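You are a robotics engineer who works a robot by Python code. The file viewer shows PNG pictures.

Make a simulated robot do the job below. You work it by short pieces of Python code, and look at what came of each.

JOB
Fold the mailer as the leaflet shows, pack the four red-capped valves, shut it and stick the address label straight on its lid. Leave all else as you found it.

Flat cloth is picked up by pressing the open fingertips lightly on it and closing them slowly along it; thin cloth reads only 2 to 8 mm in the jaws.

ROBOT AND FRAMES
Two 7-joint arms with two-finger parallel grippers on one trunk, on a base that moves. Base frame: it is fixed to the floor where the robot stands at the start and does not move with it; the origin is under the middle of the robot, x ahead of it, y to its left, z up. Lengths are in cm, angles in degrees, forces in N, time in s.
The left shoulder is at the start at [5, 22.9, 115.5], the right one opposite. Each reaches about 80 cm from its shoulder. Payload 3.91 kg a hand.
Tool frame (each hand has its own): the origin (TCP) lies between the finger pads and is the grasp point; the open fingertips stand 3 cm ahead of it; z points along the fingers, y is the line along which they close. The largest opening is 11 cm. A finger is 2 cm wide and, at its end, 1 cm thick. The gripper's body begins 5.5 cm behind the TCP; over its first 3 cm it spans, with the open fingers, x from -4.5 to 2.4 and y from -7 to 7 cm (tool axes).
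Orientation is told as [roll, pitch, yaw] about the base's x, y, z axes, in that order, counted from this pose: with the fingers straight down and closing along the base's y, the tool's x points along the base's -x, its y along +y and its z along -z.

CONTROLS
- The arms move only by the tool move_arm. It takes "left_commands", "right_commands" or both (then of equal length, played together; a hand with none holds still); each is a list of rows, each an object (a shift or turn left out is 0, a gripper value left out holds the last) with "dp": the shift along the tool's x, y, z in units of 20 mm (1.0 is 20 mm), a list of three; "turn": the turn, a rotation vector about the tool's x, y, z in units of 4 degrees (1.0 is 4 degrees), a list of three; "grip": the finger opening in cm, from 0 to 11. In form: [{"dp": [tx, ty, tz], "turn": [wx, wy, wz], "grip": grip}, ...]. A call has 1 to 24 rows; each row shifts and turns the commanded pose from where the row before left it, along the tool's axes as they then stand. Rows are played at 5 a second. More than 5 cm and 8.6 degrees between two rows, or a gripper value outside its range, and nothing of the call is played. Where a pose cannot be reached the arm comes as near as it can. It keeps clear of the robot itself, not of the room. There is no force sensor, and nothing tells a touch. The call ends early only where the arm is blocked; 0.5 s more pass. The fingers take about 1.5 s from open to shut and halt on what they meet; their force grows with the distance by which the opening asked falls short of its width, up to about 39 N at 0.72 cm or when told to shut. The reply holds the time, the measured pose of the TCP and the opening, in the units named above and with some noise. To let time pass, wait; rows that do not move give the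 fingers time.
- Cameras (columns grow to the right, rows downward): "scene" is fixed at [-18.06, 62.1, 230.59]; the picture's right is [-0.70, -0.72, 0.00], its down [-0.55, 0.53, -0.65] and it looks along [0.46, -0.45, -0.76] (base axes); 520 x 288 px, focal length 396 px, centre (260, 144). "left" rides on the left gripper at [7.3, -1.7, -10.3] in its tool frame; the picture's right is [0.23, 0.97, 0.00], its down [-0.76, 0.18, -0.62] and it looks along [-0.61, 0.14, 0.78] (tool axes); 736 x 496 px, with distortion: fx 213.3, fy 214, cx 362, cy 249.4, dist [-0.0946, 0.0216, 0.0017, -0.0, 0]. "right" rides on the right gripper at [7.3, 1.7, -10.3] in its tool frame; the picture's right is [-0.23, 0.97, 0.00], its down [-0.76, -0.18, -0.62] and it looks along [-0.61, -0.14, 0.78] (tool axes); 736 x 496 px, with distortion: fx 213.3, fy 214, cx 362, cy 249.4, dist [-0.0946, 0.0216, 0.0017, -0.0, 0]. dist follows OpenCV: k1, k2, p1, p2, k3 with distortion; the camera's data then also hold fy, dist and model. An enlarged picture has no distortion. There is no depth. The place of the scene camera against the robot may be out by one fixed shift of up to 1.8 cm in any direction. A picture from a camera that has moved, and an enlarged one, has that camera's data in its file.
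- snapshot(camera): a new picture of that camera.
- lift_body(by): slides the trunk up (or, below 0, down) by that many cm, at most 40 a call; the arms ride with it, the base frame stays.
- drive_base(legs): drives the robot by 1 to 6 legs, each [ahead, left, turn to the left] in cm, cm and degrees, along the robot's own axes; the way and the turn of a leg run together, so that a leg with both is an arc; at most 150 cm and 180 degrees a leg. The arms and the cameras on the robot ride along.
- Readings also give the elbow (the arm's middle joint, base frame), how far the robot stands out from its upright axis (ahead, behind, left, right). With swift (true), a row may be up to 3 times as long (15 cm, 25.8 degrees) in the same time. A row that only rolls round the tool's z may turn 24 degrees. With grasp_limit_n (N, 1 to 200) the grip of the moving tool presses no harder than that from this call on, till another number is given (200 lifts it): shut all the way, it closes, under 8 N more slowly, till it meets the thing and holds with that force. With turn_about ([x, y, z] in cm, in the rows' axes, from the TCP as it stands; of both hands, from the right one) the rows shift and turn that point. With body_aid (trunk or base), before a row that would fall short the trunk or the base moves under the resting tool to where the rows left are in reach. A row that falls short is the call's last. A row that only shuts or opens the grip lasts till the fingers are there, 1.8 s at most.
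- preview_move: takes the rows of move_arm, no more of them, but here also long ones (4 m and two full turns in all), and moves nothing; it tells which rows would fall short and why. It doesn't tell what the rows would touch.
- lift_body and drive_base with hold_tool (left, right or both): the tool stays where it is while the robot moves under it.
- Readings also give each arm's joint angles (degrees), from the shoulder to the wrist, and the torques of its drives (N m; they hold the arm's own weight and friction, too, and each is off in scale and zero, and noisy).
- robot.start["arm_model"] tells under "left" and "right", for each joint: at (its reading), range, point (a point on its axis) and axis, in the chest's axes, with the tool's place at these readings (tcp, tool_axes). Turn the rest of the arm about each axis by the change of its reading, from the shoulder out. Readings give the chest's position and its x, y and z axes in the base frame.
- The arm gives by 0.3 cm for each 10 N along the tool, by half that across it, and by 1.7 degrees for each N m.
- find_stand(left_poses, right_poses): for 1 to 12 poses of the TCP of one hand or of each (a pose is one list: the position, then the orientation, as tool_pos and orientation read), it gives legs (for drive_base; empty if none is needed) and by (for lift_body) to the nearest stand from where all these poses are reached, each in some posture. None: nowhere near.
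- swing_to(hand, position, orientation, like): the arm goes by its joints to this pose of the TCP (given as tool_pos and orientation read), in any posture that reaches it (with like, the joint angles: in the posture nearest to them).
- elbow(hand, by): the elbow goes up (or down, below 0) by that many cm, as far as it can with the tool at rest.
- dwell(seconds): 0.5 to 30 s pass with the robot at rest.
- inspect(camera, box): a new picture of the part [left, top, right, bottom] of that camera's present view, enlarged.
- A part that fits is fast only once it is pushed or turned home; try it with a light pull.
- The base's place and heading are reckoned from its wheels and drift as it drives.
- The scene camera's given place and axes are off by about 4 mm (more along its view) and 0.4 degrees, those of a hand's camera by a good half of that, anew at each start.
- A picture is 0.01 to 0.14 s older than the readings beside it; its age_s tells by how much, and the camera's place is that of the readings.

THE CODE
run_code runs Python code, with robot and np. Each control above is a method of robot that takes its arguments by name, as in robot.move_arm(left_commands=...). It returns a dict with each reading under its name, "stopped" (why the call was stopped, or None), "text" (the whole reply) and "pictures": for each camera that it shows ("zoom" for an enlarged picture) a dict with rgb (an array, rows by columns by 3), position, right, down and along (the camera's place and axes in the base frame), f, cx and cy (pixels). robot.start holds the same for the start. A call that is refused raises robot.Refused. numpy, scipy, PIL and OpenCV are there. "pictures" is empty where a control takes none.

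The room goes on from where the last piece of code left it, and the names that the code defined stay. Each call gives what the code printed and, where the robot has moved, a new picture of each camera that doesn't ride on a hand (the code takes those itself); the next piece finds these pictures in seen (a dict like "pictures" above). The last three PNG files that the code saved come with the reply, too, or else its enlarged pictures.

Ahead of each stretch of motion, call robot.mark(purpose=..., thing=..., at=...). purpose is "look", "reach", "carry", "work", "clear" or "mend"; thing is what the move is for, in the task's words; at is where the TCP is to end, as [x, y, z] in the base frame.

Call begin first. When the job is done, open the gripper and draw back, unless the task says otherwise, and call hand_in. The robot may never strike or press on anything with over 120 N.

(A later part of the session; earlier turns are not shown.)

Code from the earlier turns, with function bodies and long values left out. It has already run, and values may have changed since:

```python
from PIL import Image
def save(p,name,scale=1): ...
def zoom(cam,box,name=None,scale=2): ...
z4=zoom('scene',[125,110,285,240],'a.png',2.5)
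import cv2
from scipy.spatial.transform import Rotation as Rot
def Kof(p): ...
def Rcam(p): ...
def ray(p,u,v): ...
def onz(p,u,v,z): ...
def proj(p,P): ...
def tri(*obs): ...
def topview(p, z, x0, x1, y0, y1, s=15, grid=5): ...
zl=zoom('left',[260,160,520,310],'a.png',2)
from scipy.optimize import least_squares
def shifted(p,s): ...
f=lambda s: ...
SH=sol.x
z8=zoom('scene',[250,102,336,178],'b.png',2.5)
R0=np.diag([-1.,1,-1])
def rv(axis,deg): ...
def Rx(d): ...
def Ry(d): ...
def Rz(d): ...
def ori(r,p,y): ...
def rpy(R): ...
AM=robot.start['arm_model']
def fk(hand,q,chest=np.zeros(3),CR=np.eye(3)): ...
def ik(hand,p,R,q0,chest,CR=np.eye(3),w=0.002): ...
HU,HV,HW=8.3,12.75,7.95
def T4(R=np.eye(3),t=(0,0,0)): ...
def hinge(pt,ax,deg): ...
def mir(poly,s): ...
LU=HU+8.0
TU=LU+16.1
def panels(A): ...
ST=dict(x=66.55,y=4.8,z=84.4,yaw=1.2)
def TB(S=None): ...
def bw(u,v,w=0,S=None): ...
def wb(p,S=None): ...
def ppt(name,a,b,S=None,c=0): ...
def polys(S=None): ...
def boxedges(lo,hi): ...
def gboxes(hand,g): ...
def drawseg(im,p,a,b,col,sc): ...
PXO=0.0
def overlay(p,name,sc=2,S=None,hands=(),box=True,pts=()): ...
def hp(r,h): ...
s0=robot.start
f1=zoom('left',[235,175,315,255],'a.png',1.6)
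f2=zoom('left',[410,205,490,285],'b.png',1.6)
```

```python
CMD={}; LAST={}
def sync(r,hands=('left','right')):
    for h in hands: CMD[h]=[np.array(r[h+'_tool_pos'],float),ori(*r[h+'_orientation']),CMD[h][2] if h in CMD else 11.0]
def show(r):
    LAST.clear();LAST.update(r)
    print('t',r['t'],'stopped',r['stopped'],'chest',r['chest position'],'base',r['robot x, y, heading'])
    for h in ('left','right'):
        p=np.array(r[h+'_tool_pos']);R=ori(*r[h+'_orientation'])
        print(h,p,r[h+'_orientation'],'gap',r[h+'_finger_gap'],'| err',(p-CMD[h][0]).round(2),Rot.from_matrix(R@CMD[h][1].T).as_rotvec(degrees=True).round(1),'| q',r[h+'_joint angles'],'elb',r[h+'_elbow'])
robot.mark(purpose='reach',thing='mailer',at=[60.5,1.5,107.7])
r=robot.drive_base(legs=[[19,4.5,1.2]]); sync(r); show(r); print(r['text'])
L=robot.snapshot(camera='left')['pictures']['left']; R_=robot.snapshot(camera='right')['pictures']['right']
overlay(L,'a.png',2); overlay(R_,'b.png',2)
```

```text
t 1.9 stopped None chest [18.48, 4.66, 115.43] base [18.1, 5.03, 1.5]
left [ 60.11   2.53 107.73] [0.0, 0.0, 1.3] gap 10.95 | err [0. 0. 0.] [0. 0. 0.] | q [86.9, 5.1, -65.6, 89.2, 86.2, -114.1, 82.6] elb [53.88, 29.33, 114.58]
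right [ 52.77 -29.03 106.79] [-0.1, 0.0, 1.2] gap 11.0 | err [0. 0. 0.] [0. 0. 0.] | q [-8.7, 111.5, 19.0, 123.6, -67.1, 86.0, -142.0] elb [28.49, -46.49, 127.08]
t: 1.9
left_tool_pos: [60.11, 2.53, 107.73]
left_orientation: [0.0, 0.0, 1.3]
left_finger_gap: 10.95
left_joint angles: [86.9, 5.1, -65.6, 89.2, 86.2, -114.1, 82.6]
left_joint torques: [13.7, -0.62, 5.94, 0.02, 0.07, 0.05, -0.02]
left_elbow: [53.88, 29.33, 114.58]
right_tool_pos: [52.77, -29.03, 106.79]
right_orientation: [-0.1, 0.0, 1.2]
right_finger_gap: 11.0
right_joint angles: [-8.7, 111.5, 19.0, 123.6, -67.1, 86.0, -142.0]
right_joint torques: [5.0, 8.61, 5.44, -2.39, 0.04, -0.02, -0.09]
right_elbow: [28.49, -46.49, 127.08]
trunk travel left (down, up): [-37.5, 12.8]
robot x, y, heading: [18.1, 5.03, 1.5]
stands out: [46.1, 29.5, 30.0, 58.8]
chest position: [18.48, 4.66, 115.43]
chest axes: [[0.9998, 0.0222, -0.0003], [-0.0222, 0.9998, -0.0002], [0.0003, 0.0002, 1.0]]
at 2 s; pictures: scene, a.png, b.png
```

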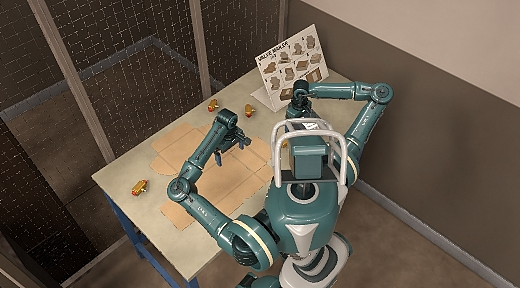

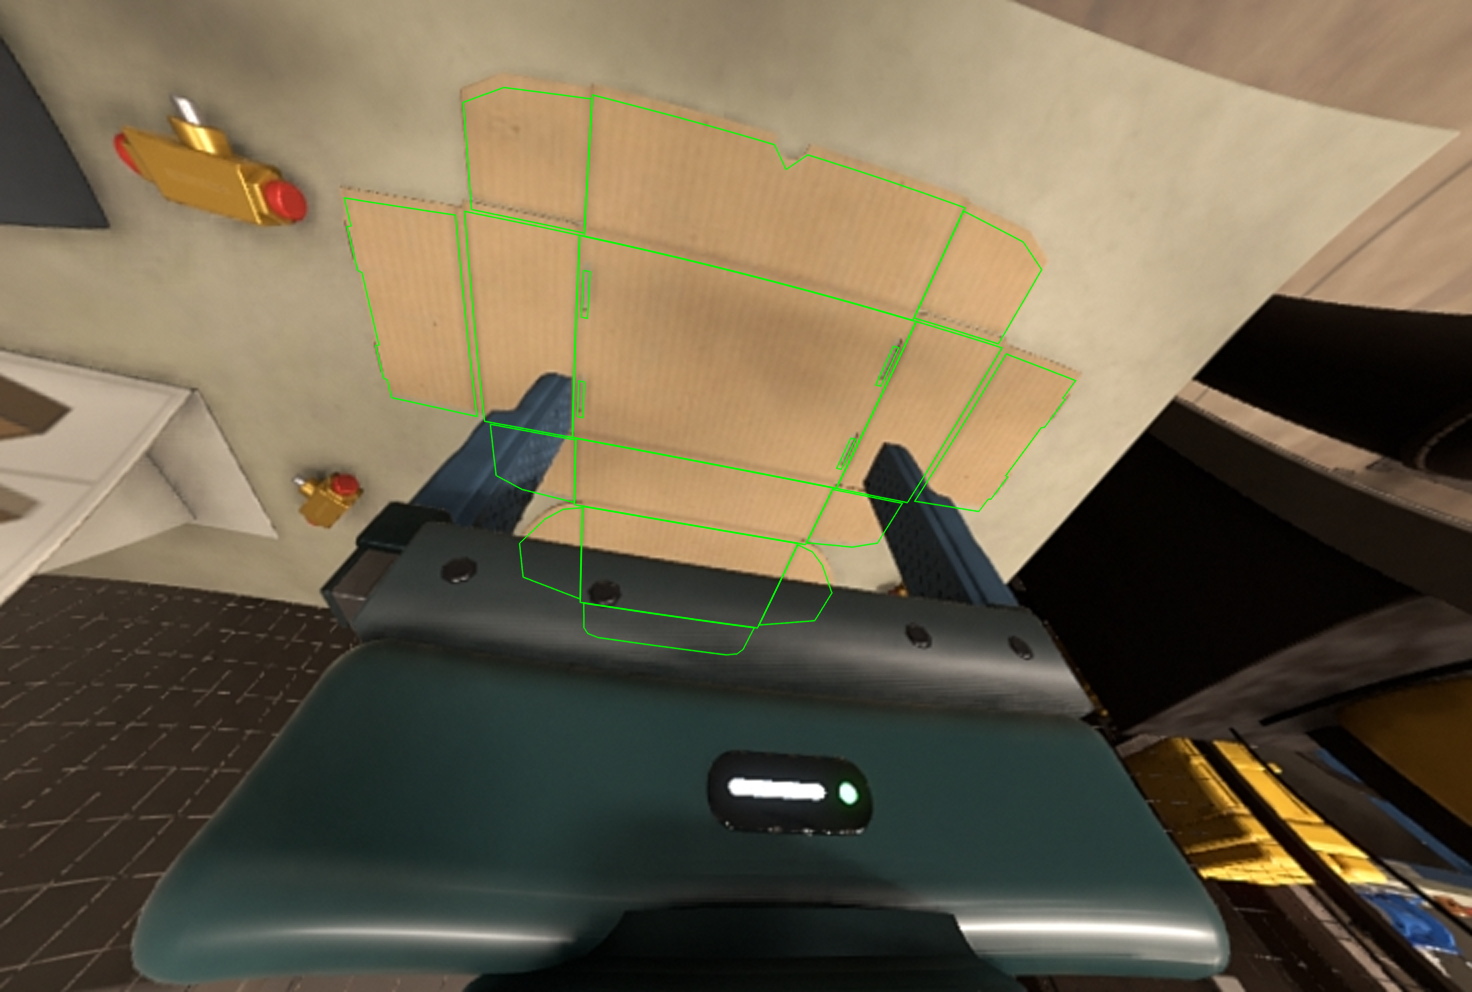

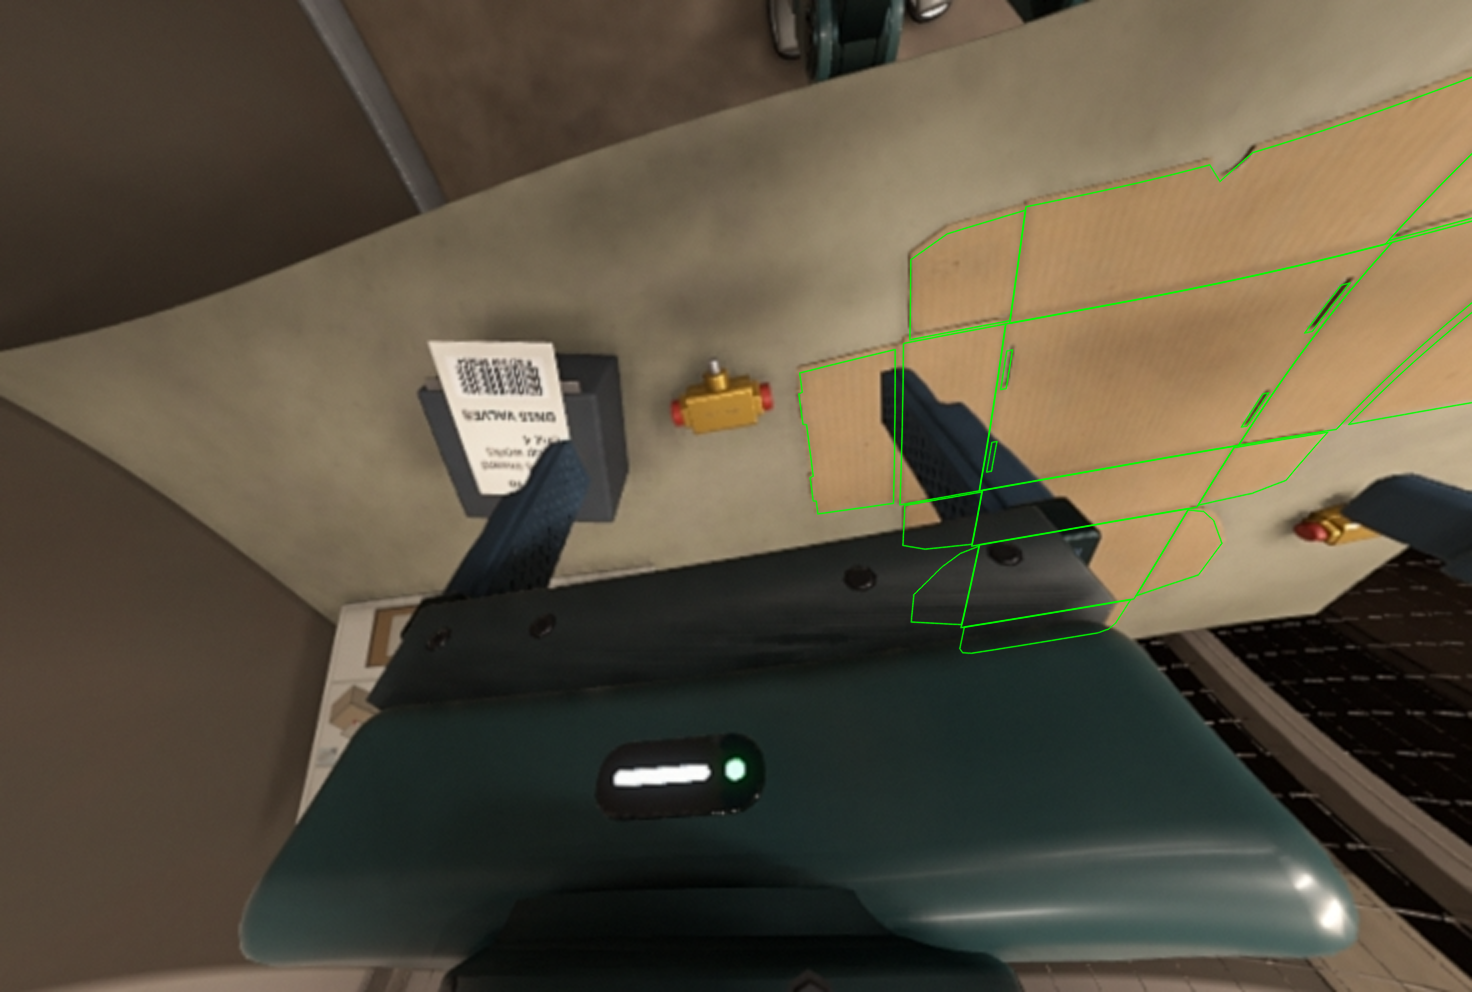

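```python
g1=zoom('right',[245,205,325,275],'a.png',1.6)
g2=zoom('right',[420,165,500,235],'b.png',1.6)
zl2=zoom('left',[160,30,550,290],'c.png',2)
```

```text
at 2 s; pictures: a.png, b.png, c.png
```

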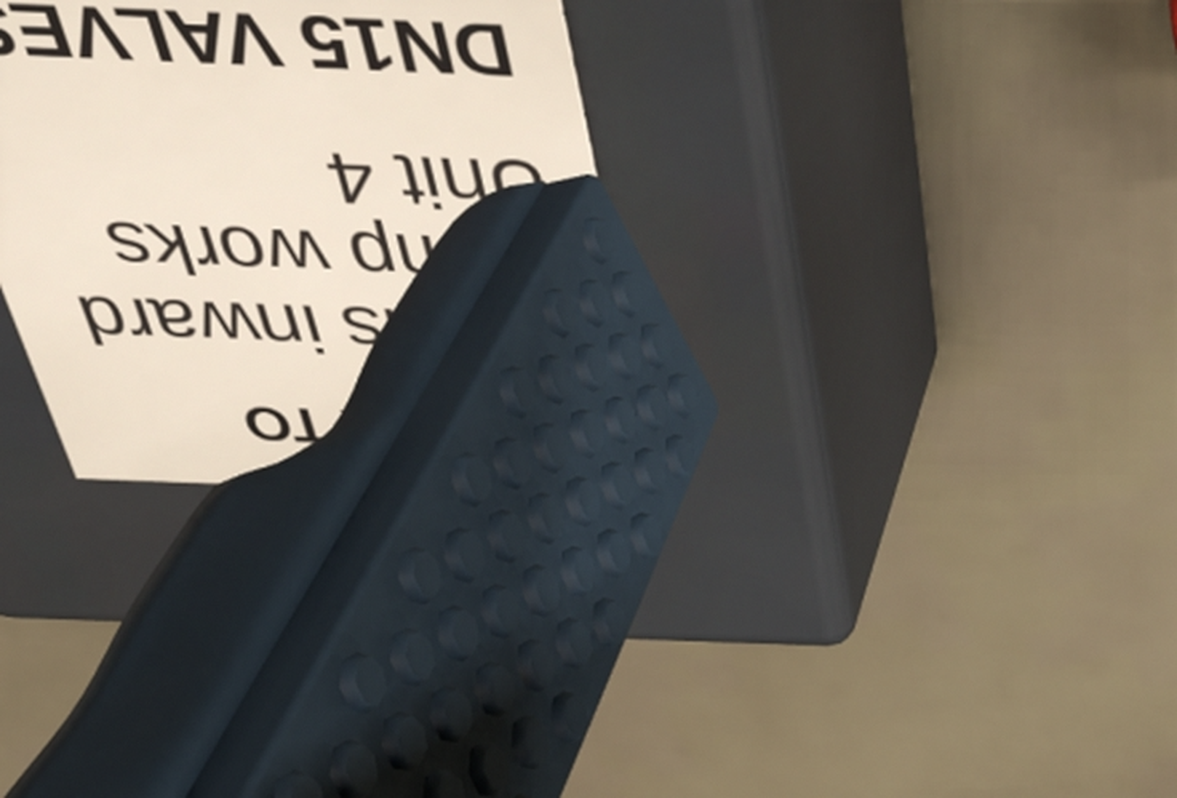

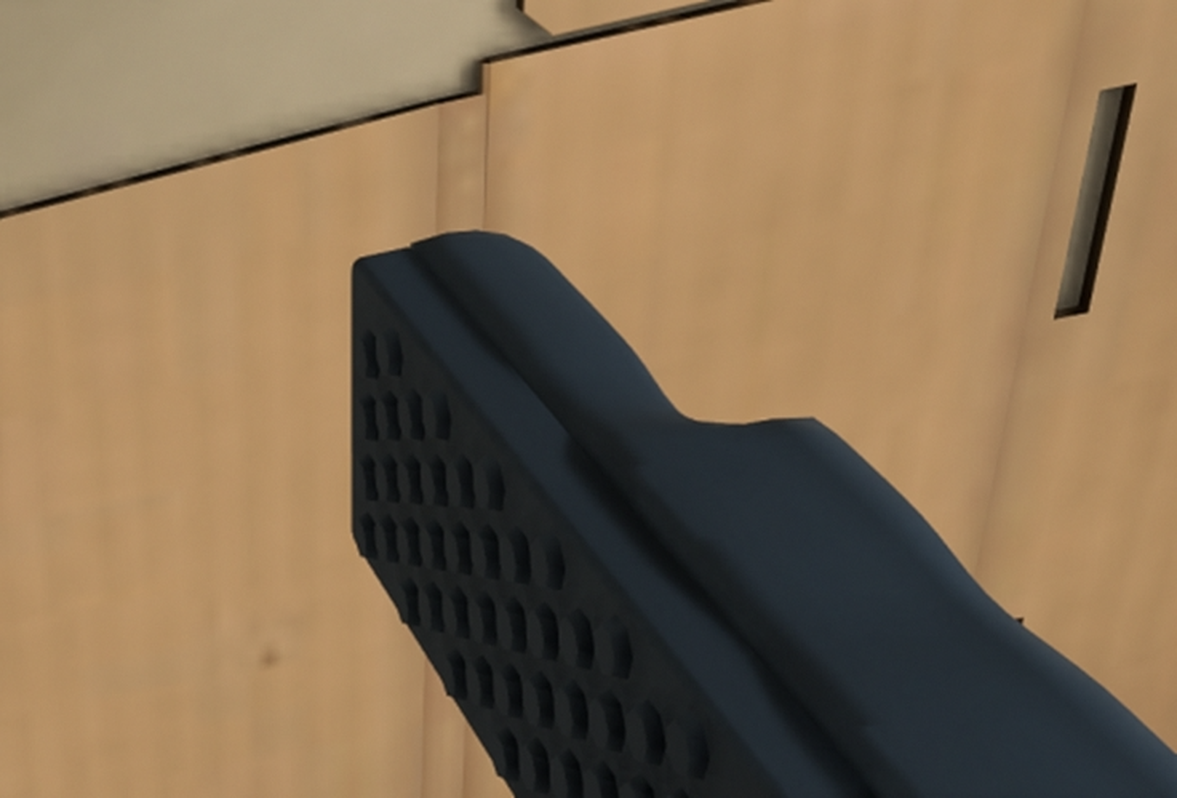

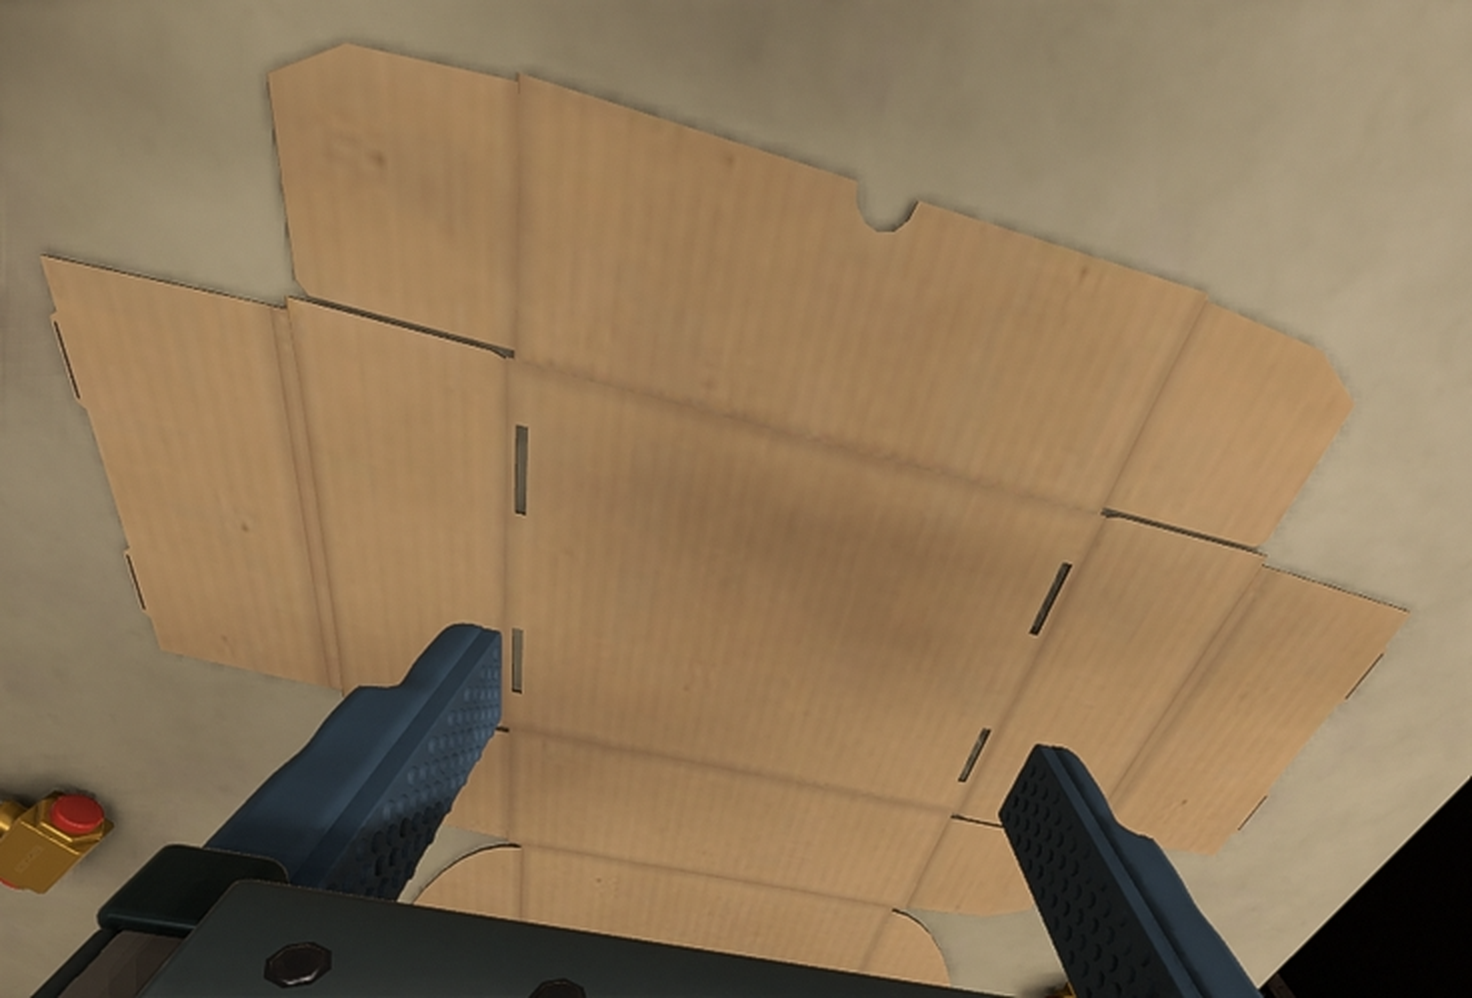

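```python
def calib(r,h,obs):
    _,p,R,g=hp(r,h)
    f=lambda s: np.r_[np.concatenate([proj(shifted(z,R@s),p+R@np.array(t))[0]-np.array(uv)/1.6 for z,t,uv in obs]),s*3]
    s=least_squares(f,np.zeros(3)); print(h,s.x.round(2),s.fun.round(1)); return s.x
CO={}
CO['left']=calib(s0,'left',[(f1,(1,-5.5,3),(712,150)),(f1,(-1,-5.5,3),(712,406)),(f2,(1,5.5,3),(500,166)),(f2,(-1,5.5,3),(389,372))])
CO['right']=calib(LAST,'right',[(g1,(1,-5.5,3),(595,173)),(g1,(-1,-5.5,3),(719,408)),(g2,(1,5.5,3),(351,258)),(g2,(-1,5.5,3),(351,535))])
def fix(p,cam,r=None):
    if cam=='scene': return shifted(p,SH)
    return shifted(p,ori(*(r or LAST)[cam+'_orientation'])@CO[cam])
def fitS(obs,keys,S=None,prior=0.01,verbose=True):
    # obs: (pic, scale, panel, a, b, px, py)
    S=dict(S or ST); x0=np.array([S.get(k,0.) for k in keys],float)
    def f(x):
        Q=dict(S);Q.update(zip(keys,x)); P=panels(Q);B=TB(Q)
        return np.r_[np.concatenate([proj(p,(B@P[n][0]@np.array([a,b,0,1.]))[:3])[0]*sc-np.array([u,v]) for p,sc,n,a,b,u,v in obs]),(x-x0)*prior]
    s=least_squares(f,x0); S.update(zip(keys,[round(float(v),2) for v in s.x]))
    if verbose: print({k:S[k] for k in keys},'res',s.fun[:-len(keys)].round(0))
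    return S
q=fix(zl2,'left')
ob=[(q,2,'base',a,b,u,v) for a,b,u,v in [(-16.2,-12.45,520,73),(-16.2,12.45,1206,293),(-16.2,-1.1,856,181),(-16.2,1.1,919,202),(-6.05,-12.12,521,426),(-2.65,-12.12,520,515),(2.65,-12.12,517,629),(6.05,-12.12,517,692),(-6.05,12.12,1067,564),(-2.65,12.12,1034,634),(2.65,12.12,987,729),(6.05,12.12,962,781),(-7.6,-28.95,42,256),(7.6,-28.95,161,650),(-7.6,28.95,1409,611)]]
S1=fitS(ob,['x','y','z','yaw'])
```

```text
left [ 0.09 -0.25 -0.01] [ 0.9 -1.9 -0.  -0.1  0.6 -0.6 -1.7  3.1  0.3 -0.7 -0. ]
right [-0.08  0.02 -0.05] [-1.6 -5.4  2.2  0.7 -0.1 -1.8 -0.3  6.7 -0.2  0.1 -0.1]
{'x': 65.88, 'y': 4.52, 'z': 84.46, 'yaw': 1.3} res [-2. -1.  2. -0.  1. -1. -1. -2.  0.  1. -1. -1. -0. -0. -1. -0.  0.  1.
 -1.  1.  0. -0. -0.  0.  2.  3.  1. -1. -1.  3.]
at 2 s; pictures: none, as the robot has not moved
```

```python
ST.update(S1)
from scipy.interpolate import PchipInterpolator, CubicHermiteSpline
def pose(p,R,g): return [np.array(p,float),np.array(R,float),float(g)]
def tip(pt,R,g,off=(0,0,3)): return pose(np.array(pt,float)-R@np.array(off,float),R,g)
def slerp(A,B,s): return A@Rot.from_rotvec(Rot.from_matrix(A.T@B).as_rotvec()*s).as_matrix()
def herm(t,Y,e0,e1):
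    Y=np.array(Y,float); d=PchipInterpolator(t,Y).derivative()(t); 
    d[0]=(Y[1]-Y[0])/(t[1]-t[0])*e0; d[-1]=(Y[-1]-Y[-2])/(t[-1]-t[-2])*e1
    return CubicHermiteSpline(t,Y,d)
def path(start,keys,e0=0.5,e1=0.3):
    # keys: list of (pose, rows)
    K=[start]+[k for k,n in keys]; t=np.r_[0,np.cumsum([n for k,n in keys])].astype(float)
    fp=herm(t,[k[0] for k in K],e0,e1)
    ang=np.r_[0,np.cumsum([np.linalg.norm(Rot.from_matrix(K[i][1].T@K[i+1][1]).as_rotvec()) for i in range(len(K)-1)])]
    fa=herm(t,ang,max(e0,.7),max(e1,.6)); out=[]
    for i in range(1,int(t[-1])+1):
        j=min(np.searchsorted(t,i,side='left')-1,len(K)-2); da=ang[j+1]-ang[j]
        s=(fa(i)-ang[j])/da if da>1e-6 else 1
        out.append(pose(fp(i),slerp(K[j][1],K[j+1][1],s),K[j+1][2]))
    return out
def hold(p,n): return [p]*n
def torows(start,P):
    rows=[];p,R,g=start
    for q,Q,gg in P:
        rows.append({'dp':(R.T@(q-p)/2).round(5).tolist(),'turn':(Rot.from_matrix(R.T@Q).as_rotvec(degrees=True)/4).round(5).tolist(),'grip':round(float(gg),2)}); p,R=q,Q
    return rows
def prep(left,right):
    D={h:list(P) for h,P in (('left',left),('right',right)) if P}
    n=max(len(P) for P in D.values())
    for h in D: D[h]+=[D[h][-1]]*(n-len(D[h]))
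    Rw={h:torows(CMD[h],D[h]) for h in D}
    for h in Rw:
        a=max(np.linalg.norm(x['dp'])*2 for x in Rw[h]); b=max((np.linalg.norm(x['turn'])*4 if np.linalg.norm(x['turn'][:2])>1e-3 or np.linalg.norm(x['dp'])>1e-3 else 0) for x in Rw[h])
        assert a<=5 and b<=8.6,(h,a,b,[round(np.linalg.norm(x['dp'])*2,1) for x in Rw[h]],[round(np.linalg.norm(x['turn'])*4,1) for x in Rw[h]])
    return D,Rw,n
def preview(left=None,right=None):
    D,Rw,n=prep(left,right)
    if n>24:
        idx=np.unique(np.linspace(0,n-1,24).round().astype(int)); Rw={h:torows(CMD[h],[D[h][i] for i in idx]) for h in D}
    r=robot.preview_move(**{h+'_commands':Rw[h] for h in Rw}); print('preview(%d):'%n,r['text'][:900]); return r
def play(left=None,right=None,**kw):
    D,Rw,n=prep(left,right); m=int(np.ceil(n/24)); step=int(np.ceil(n/m))
    for i in range(0,n,step):
        r=robot.move_arm(**{h+'_commands':Rw[h][i:i+step] for h in Rw},**kw)
        for h in D: CMD[h]=list(D[h][min(i+step,n)-1])
        if r['stopped']: print(r['text']); break
    show(r); return r
def samples(P,d=0.5):
    out={}
    for k,V in P.items():
        if k.startswith('slot'): continue
        c=V.mean(0); pts=[]
        for i in range(len(V)):
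            a,b=V[i],V[(i+1)%len(V)]; m=int(max(np.linalg.norm(a-c),np.linalg.norm(b-c))/d)+2
            for s in np.linspace(0,1,m):
                pts.append(np.linspace(c+(a-c)*s,c+(b-c)*s,int(np.linalg.norm(b-a)*s/d)+2))
        out[k]=np.vstack(pts)
    return out
def gboxes(hand,g):
    s=-1 if hand=='left' else 1; h=g/2; yb=max(6.4,h+1.5)
    return {'f+':((-1,h,-0.5),(1,h+1,3)),'f-':((-1,-h-1,-0.5),(1,-h,3)),'F+':((-1.1,h,-5.5),(1.1,h+1.5,-0.5)),'F-':((-1.1,-h-1.5,-5.5),(1.1,-h,-0.5)),
     'body':((-2.4,-yb,-11.5),(2.4,yb,-5.5)),'ctl':((-4.5,-4,-12),(-2,4,-5.5)),'wrist':((-4,-4,-23),(4,4,-11.5)),'cam':((6.6,s*1.7-1.8,-13.5),(10,s*1.7+1.8,-9.3)),'stalk':((3,s*1.7-.8,-14.5),(7,s*1.7+.8,-11.5))}
def sdbox(Q,lo,hi):
    lo=np.array(lo);hi=np.array(hi); d=np.abs(Q-(lo+hi)/2)-(hi-lo)/2
    return np.linalg.norm(np.maximum(d,0),axis=1)+np.minimum(d.max(1),0)
def gpoints(h,ps):
    return np.vstack([np.linspace(a,b,7) for lo,hi in gboxes(h,ps[2]).values() for a,b in boxedges(lo,hi)])@ps[1].T+ps[0]
ZT=84.26
def clear(h,ps,S=None,lim=1.0,other=None,smp=None):
    out=[]; smp=smp or samples(polys(S))
    if other is not None: smp=dict(smp,other=gpoints('left' if h=='right' else 'right',other))
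    for k,Q in smp.items():
        Q=(Q-ps[0])@ps[1]
        ds=[(sdbox(Q,lo,hi).min(),n) for n,(lo,hi) in gboxes(h,ps[2]).items()]
        near=['%s%.1f'%(n+':',d) for d,n in sorted(ds) if d<(lim if k!='other' else 3)]
        if near: out.append(k+'['+' '.join(near[:3])+']')
    z=gpoints(h,ps)[:,2].min()-ZT
    if z<lim: out.append('table:%.2f'%z)
    return ' '.join(out)
def bR(r,p,y): return Rz(ST['yaw'])@ori(r,p,y)
HL=tip(bw(2,6.5,0.8),bR(0,0,0),7)
HRt=tip(bw(-17.9,-7,0.7),bR(0,2,0),2.5)
PL=path(CMD['left'],[(HL,11)]); PR=path(CMD['right'],[(HRt,11)])
preview(PL,PR)
for i in (3,6,10): print(i,clear('right',PR[i],other=PL[i]))
```

```text
preview(11): right hand would fall short: row 9, 10, 11 (row 9: joint 1, 2 at its end (1 is at the shoulder); short by 1.6 cm and 0.0 degrees; another posture of the arm reaches the last pose; with body_aid the robot looks for a place from which the rows are in reach)
3 
6 
10 front[f+:1.0 f-:1.0] table:0.87
at 2 s; pictures: scene
```

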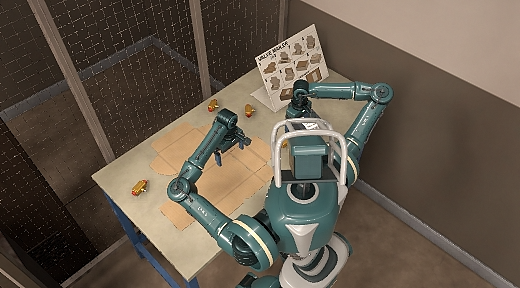

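```python
def chest(r=None):
    r=r or LAST; return np.array(r['chest position']),np.array(r['chest axes']).T
C,CR=chest()
for h in ('left','right'):
    a,T,P,A=fk(h,LAST[h+'_joint angles'],C,CR); print(h,a.round(2),rpy(T).round(1),P[3].round(1))
def showik(h,ps,q0,C=None,CR=None):
    if C is None: C,CR=chest()
    q,e=ik(h,ps[0],ps[1],np.array(q0,float),C,CR); P=fk(h,q,C,CR)[2]; print('  q',q.round(0),'err %.2f'%e,'elbow',P[3].round(0)); return q
for nm,ps in [('front',HRt),('front end',tip(bw(-5,-7,5),bR(0,-20,0),2)),('side yaw90',tip(bw(0,-30,0),bR(0,0,90),0)),('side yaw-90',tip(bw(0,-30,0),bR(0,0,-90),0)),('dust',tip(bw(16,-19,0),bR(0,0,90),0)),('dust',tip(bw(16,-19,0),bR(0,0,-90),0))]:
    print(nm)
    showik('right',ps,[60,40,60,100,-90,90,-90]); showik('right',ps,[60,40,60,100,90,-90,90])
print('left'); showik('left',HL,LAST['left_joint angles'])
```

```text
left [ 60.09   2.47 107.67] [ 0.1 -0.   1.3] [ 54.   29.3 114.6]
right [ 52.66 -29.09 106.65] [-0.   0.   1.3] [ 28.3 -46.6 127. ]
front
  q [  46.   28.  -64.  128. -119.  113.  -95.] err 0.00 elbow [ 45. -31.  96.]
  q [  46.   28.  -64.  128.   61. -113.   85.] err 0.00 elbow [ 45. -31.  96.]
front end
  q [  47.   23.  -55.  121. -142.  113. -113.] err 0.00 elbow [ 46. -28.  96.]
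  q [  47.   23.  -55.  121.   38. -113.   67.] err 0.00 elbow [ 46. -28.  96.]
side yaw90
  q [ 111.   41. -145.  119. -119.   51. -170.] err 14.69 elbow [ 48. -37. 123.]
  q [  41.   45.  -35.   95.   58. -106.  -61.] err 0.00 elbow [ 41. -39.  99.]
side yaw-90
  q [  35.   37.  -23.   95. -132.  113.  -67.] err 0.00 elbow [ 40. -36.  96.]
  q [  35.   37.  -23.   95.   48. -113.  114.] err 0.00 elbow [ 40. -36.  96.]
dust
  q [ 108.   21. -145.   94. -111.   36. -170.] err 17.76 elbow [ 53. -27. 123.]
  q [ 67.   9. -39.  37.  39. -96. -75.] err 0.00 elbow [ 53. -21. 105.]
dust
  q [  65.    4.  -22.   37. -158.   99.  -80.] err 0.00 elbow [ 53. -19. 104.]
  q [ 64.   4. -21.  37.  21. -99.  99.] err 0.00 elbow [ 53. -19. 104.]
left
  q [ 71.  18. -78.  83.  71. -93.  62.] err 0.00 elbow [ 51.  36. 106.]
at 2 s; pictures: none, as the robot has not moved
```

```python
mid=tip(bw(-17.9,-9,8),bR(0,2,0),2.5)
qa=np.array(LAST['right_joint angles'])
qb=showik('right',mid,[65,45,-100,125,-95,90,-80])
for s in np.linspace(0,1,9):
    a,T,P,A=fk('right',qa+(qb-qa)*s,C,CR); print(round(s,2),a.round(1),rpy(T).round(0),P[3].round(0))
```

```text
q [ 83.  38. -85. 132. -92.  94. -85.] err 0.00 elbow [ 50. -35. 112.]
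0.0 [ 52.7 -29.1 106.6] [-0.  0.  1.] [ 28. -47. 127.]
0.12 [ 51.5 -30.2 104. ] [ 6.  1. -9.] [ 26. -48. 122.]
0.25 [ 51.  -28.9 101. ] [ 11.   4. -15.] [ 26. -49. 117.]
0.38 [ 51.  -25.5  98.5] [ 15.   8. -17.] [ 28. -49. 113.]
0.5 [ 51.2 -20.7  96.9] [ 18.  11. -15.] [ 32. -48. 109.]
0.62 [ 51.1 -15.5  96.2] [ 18.  12. -12.] [ 36. -45. 107.]
0.75 [ 50.3 -10.6  96. ] [15. 11. -7.] [ 41. -42. 107.]
0.88 [49.2 -6.9 95.9] [ 9.  8. -3.] [ 46. -39. 109.]
1.0 [48.3 -4.9 95.5] [0. 2. 1.] [ 50. -35. 112.]
at 2 s; pictures: none, as the robot has not moved
```

```python
HL=tip(bw(2,6.5,-0.3),bR(0,0,0),7)
robot.mark(purpose='reach',thing='mailer base',at=HL[0].round(1).tolist())
r=play(left=path(CMD['left'],[(tip(bw(1.8,6.3,1.5),bR(0,0,0),7),8),(HL,4)]))
print(r['left_joint torques'])
HRt=tip(bw(-17.9,-7,0.3),bR(0,2,0),2.5)
robot.mark(purpose='reach',thing='mailer front wall',at=HRt[0].round(1).tolist())
r=robot.swing_to(hand='right',position=mid[0].round(2).tolist(),orientation=rpy(mid[1]).round(2).tolist(),like=qb.round(1).tolist())
CMD['right']=pose(mid[0],mid[1],11); show(r)
PR=path(CMD['right'],[(HRt,7)]); preview(right=PR)
```

```text
t 4.5 stopped None chest [18.5, 4.75, 115.56] base [18.15, 5.04, 1.5]
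left [67.73 10.95 88.29] [0.0, -0.1, 1.4] gap 7.02 | err [-0.   -0.11  1.13] [ 0.  -0.1  0.1] | q [75.8, 18.8, -84.9, 82.4, 76.6, -88.6, 63.2] elb [51.93, 36.42, 108.18]
right [ 52.6  -29.12 106.73] [-0.1, -0.1, 1.2] gap 11.0 | err [-0.17 -0.09 -0.06] [ 0.  -0.1  0. ] | q [-8.8, 111.4, 19.1, 123.6, -67.2, 86.1, -142.0] elb [28.49, -46.49, 127.08]
[6.06, -0.44, 0.74, -1.44, -0.55, 0.88, -0.11]
t 8.7 stopped None chest [18.35, 4.63, 114.92] base [18.15, 5.04, 1.5]
left [67.74 10.94 88.29] [-0.1, -0.1, 1.2] gap 7.02 | err [ 0.01 -0.12  1.13] [-0.1 -0.1 -0.1] | q [76.3, 18.9, -84.6, 82.7, 77.1, -89.2, 63.2] elb [52.02, 36.45, 108.23]
right [48.31 -4.86 95.46] [-0.2, 1.8, 1.3] gap 11.0 | err [0.02 0.02 0.  ] [-0.2 -0.2  0. ] | q [82.1, 37.4, -83.4, 132.5, -91.5, 95.6, -85.4] elb [50.27, -35.0, 111.68]
preview(7): every row is in reach
at 9 s; pictures: scene
```

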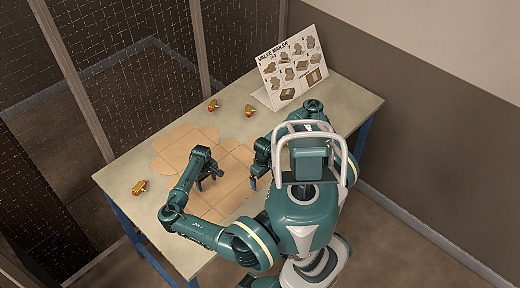

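```python
def snap(h): return fix(robot.snapshot(camera=h)['pictures'][h],h)
def zm(cam,box): return fix(robot.inspect(camera=cam,box=[int(b) for b in box])['pictures']['zoom'],cam)
def zat(cam,P,w=60,h=None):
    p=fix(robot.snapshot(camera=cam)['pictures'][cam],cam); u,v=proj(p,P)[0]; H,W=p['rgb'].shape[:2]; h=h or w*H/W
    u=np.clip(u,w,W-w); v=np.clip(v,h,H-h)
    return zm(cam,[u-w,v-h,u+w,v+h])
L=snap('left'); overlay(L,'a.png',2,hands=[hp(LAST,'left')])
R_=snap('right'); overlay(R_,'b.png',2,hands=[hp(LAST,'left')])
z=zat('right',bw(2,6.5,1),50); overlay(z,'c.png',2,hands=[hp(LAST,'left')])
```

```text
at 9 s; pictures: a.png, b.png, c.png
```

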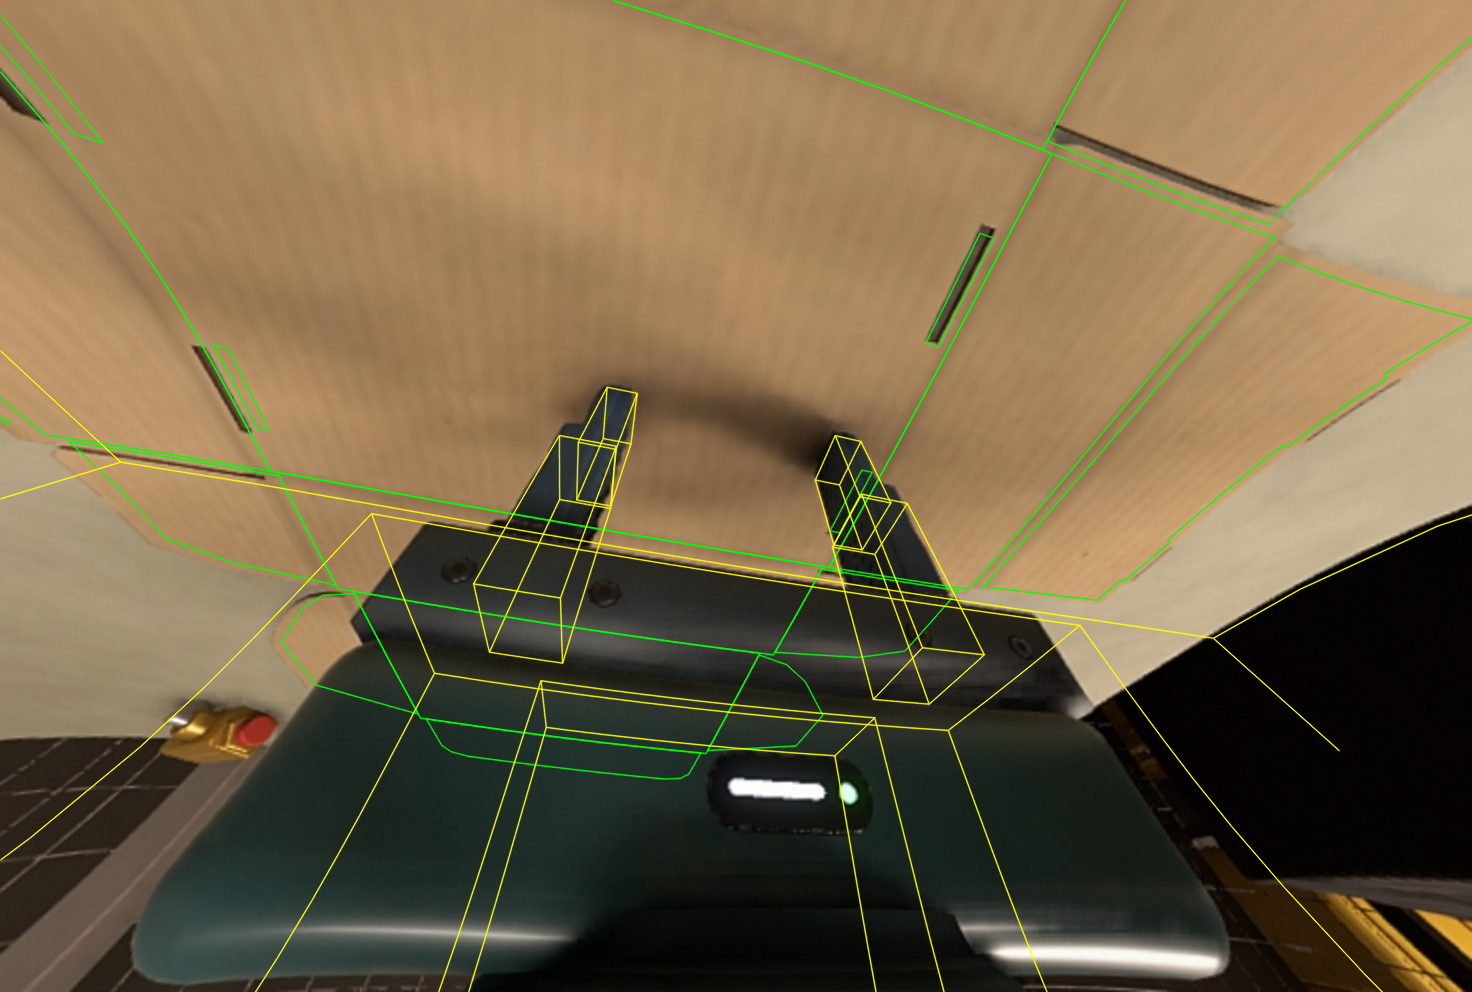

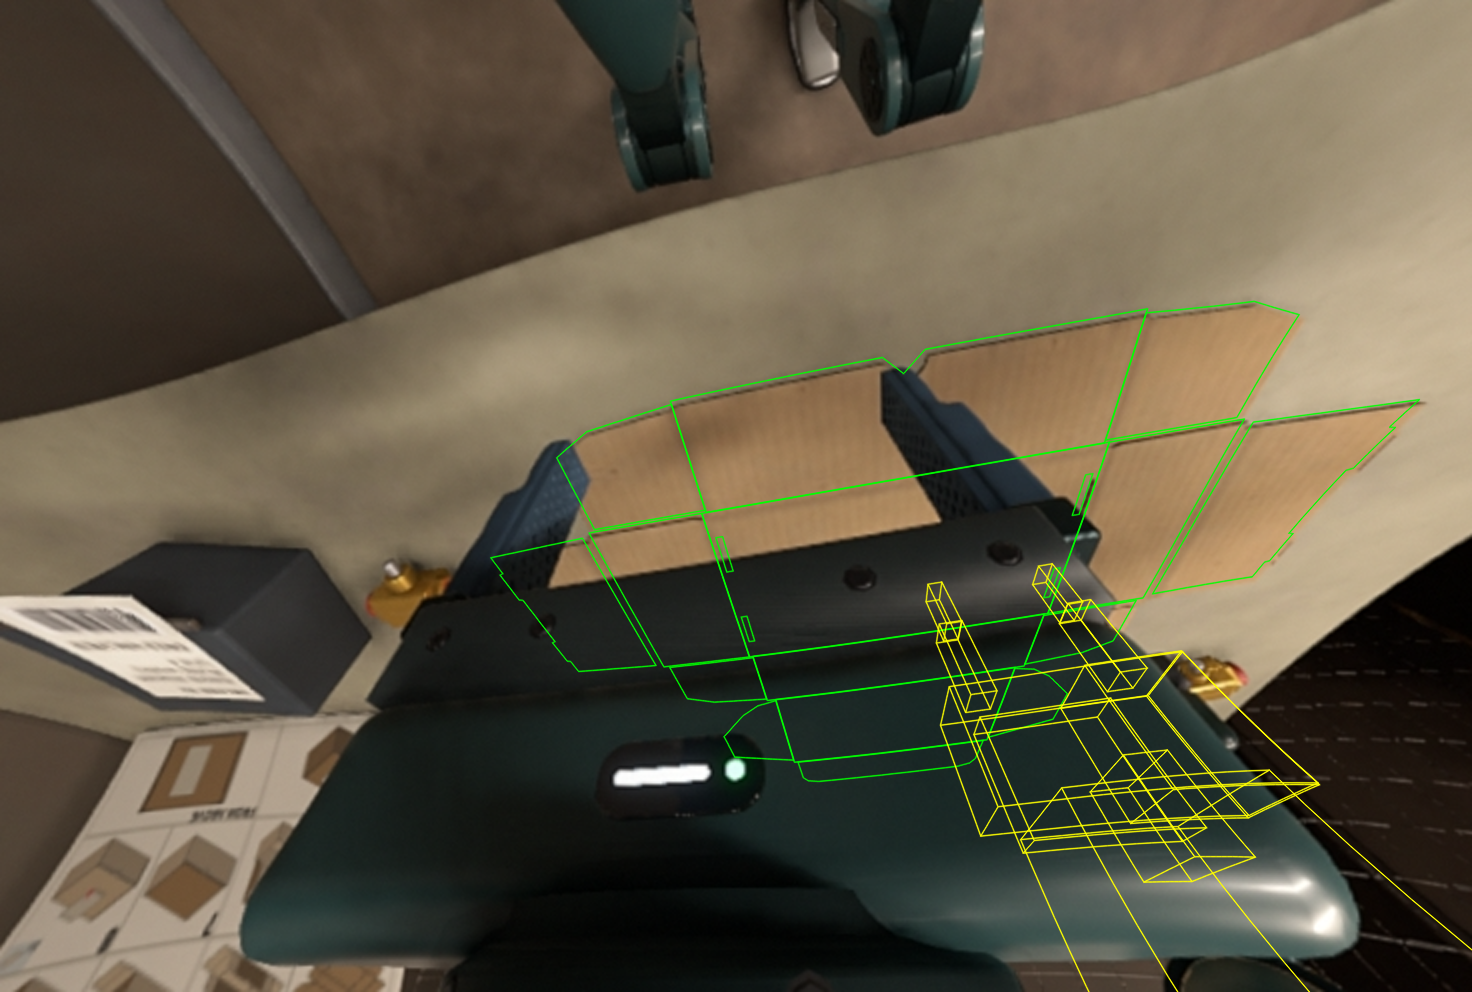

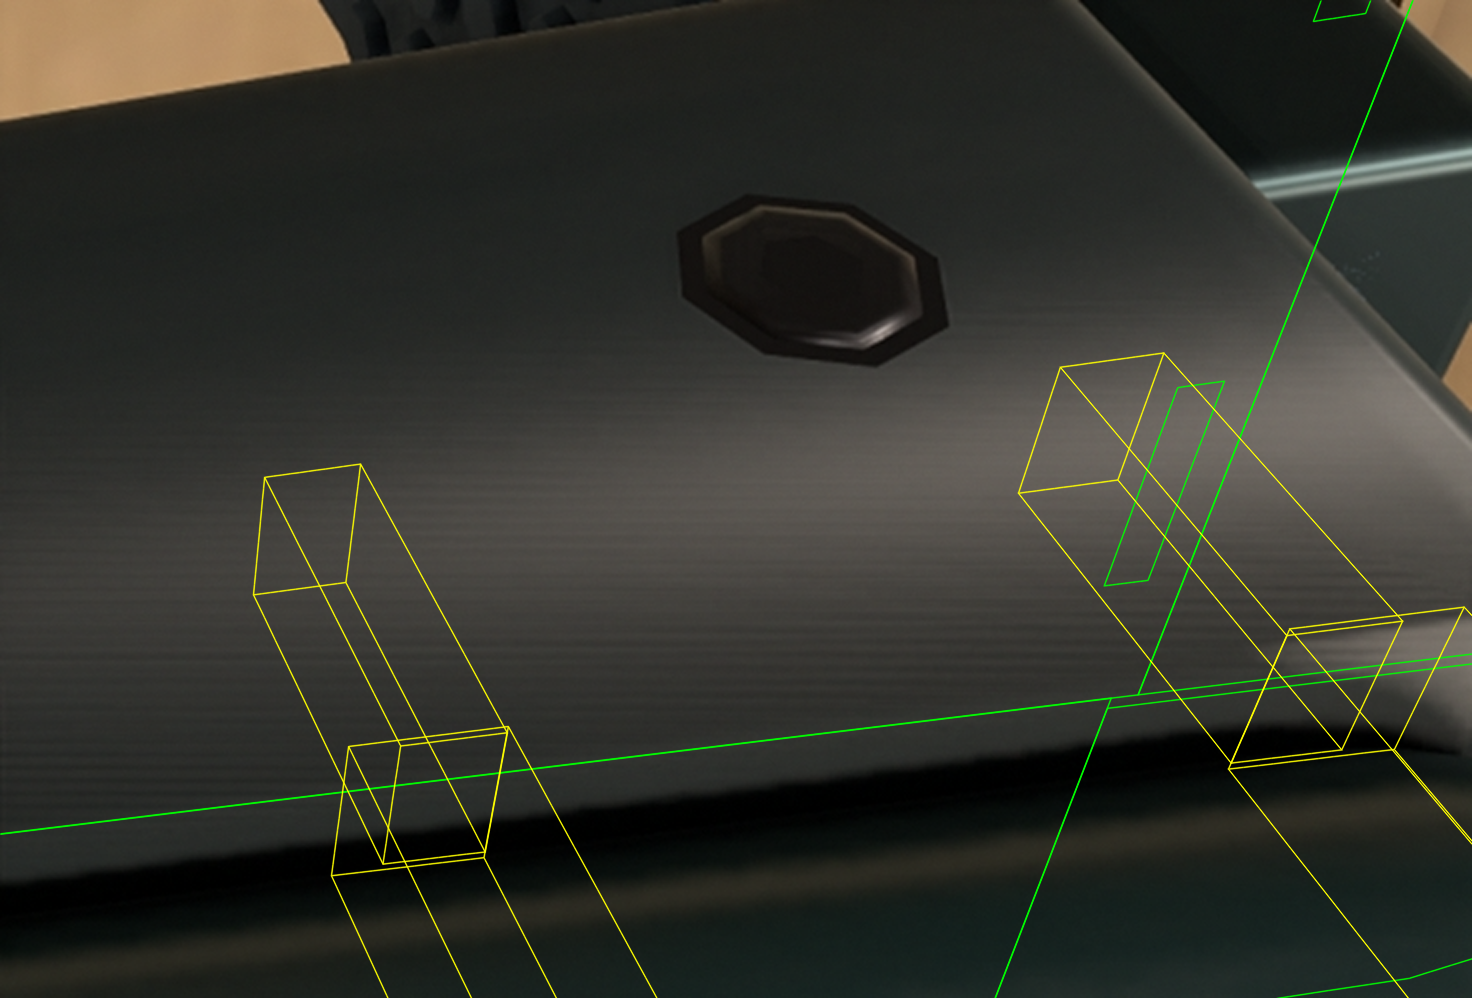

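```python
def raw(cam,box): return robot.inspect(camera=cam,box=[int(b) for b in box])['pictures']['zoom']
r3=dict(LAST)
zl3=raw('left',[80,40,660,330]); save(zl3,'a.png',2)
zr3=raw('right',[270,130,720,320]); save(zr3,'b.png',2)
zs3=raw('scene',[135,112,290,235]); save(zs3,'c.png',2.5)
```

```text
at 9 s; pictures: a.png, b.png, c.png
```

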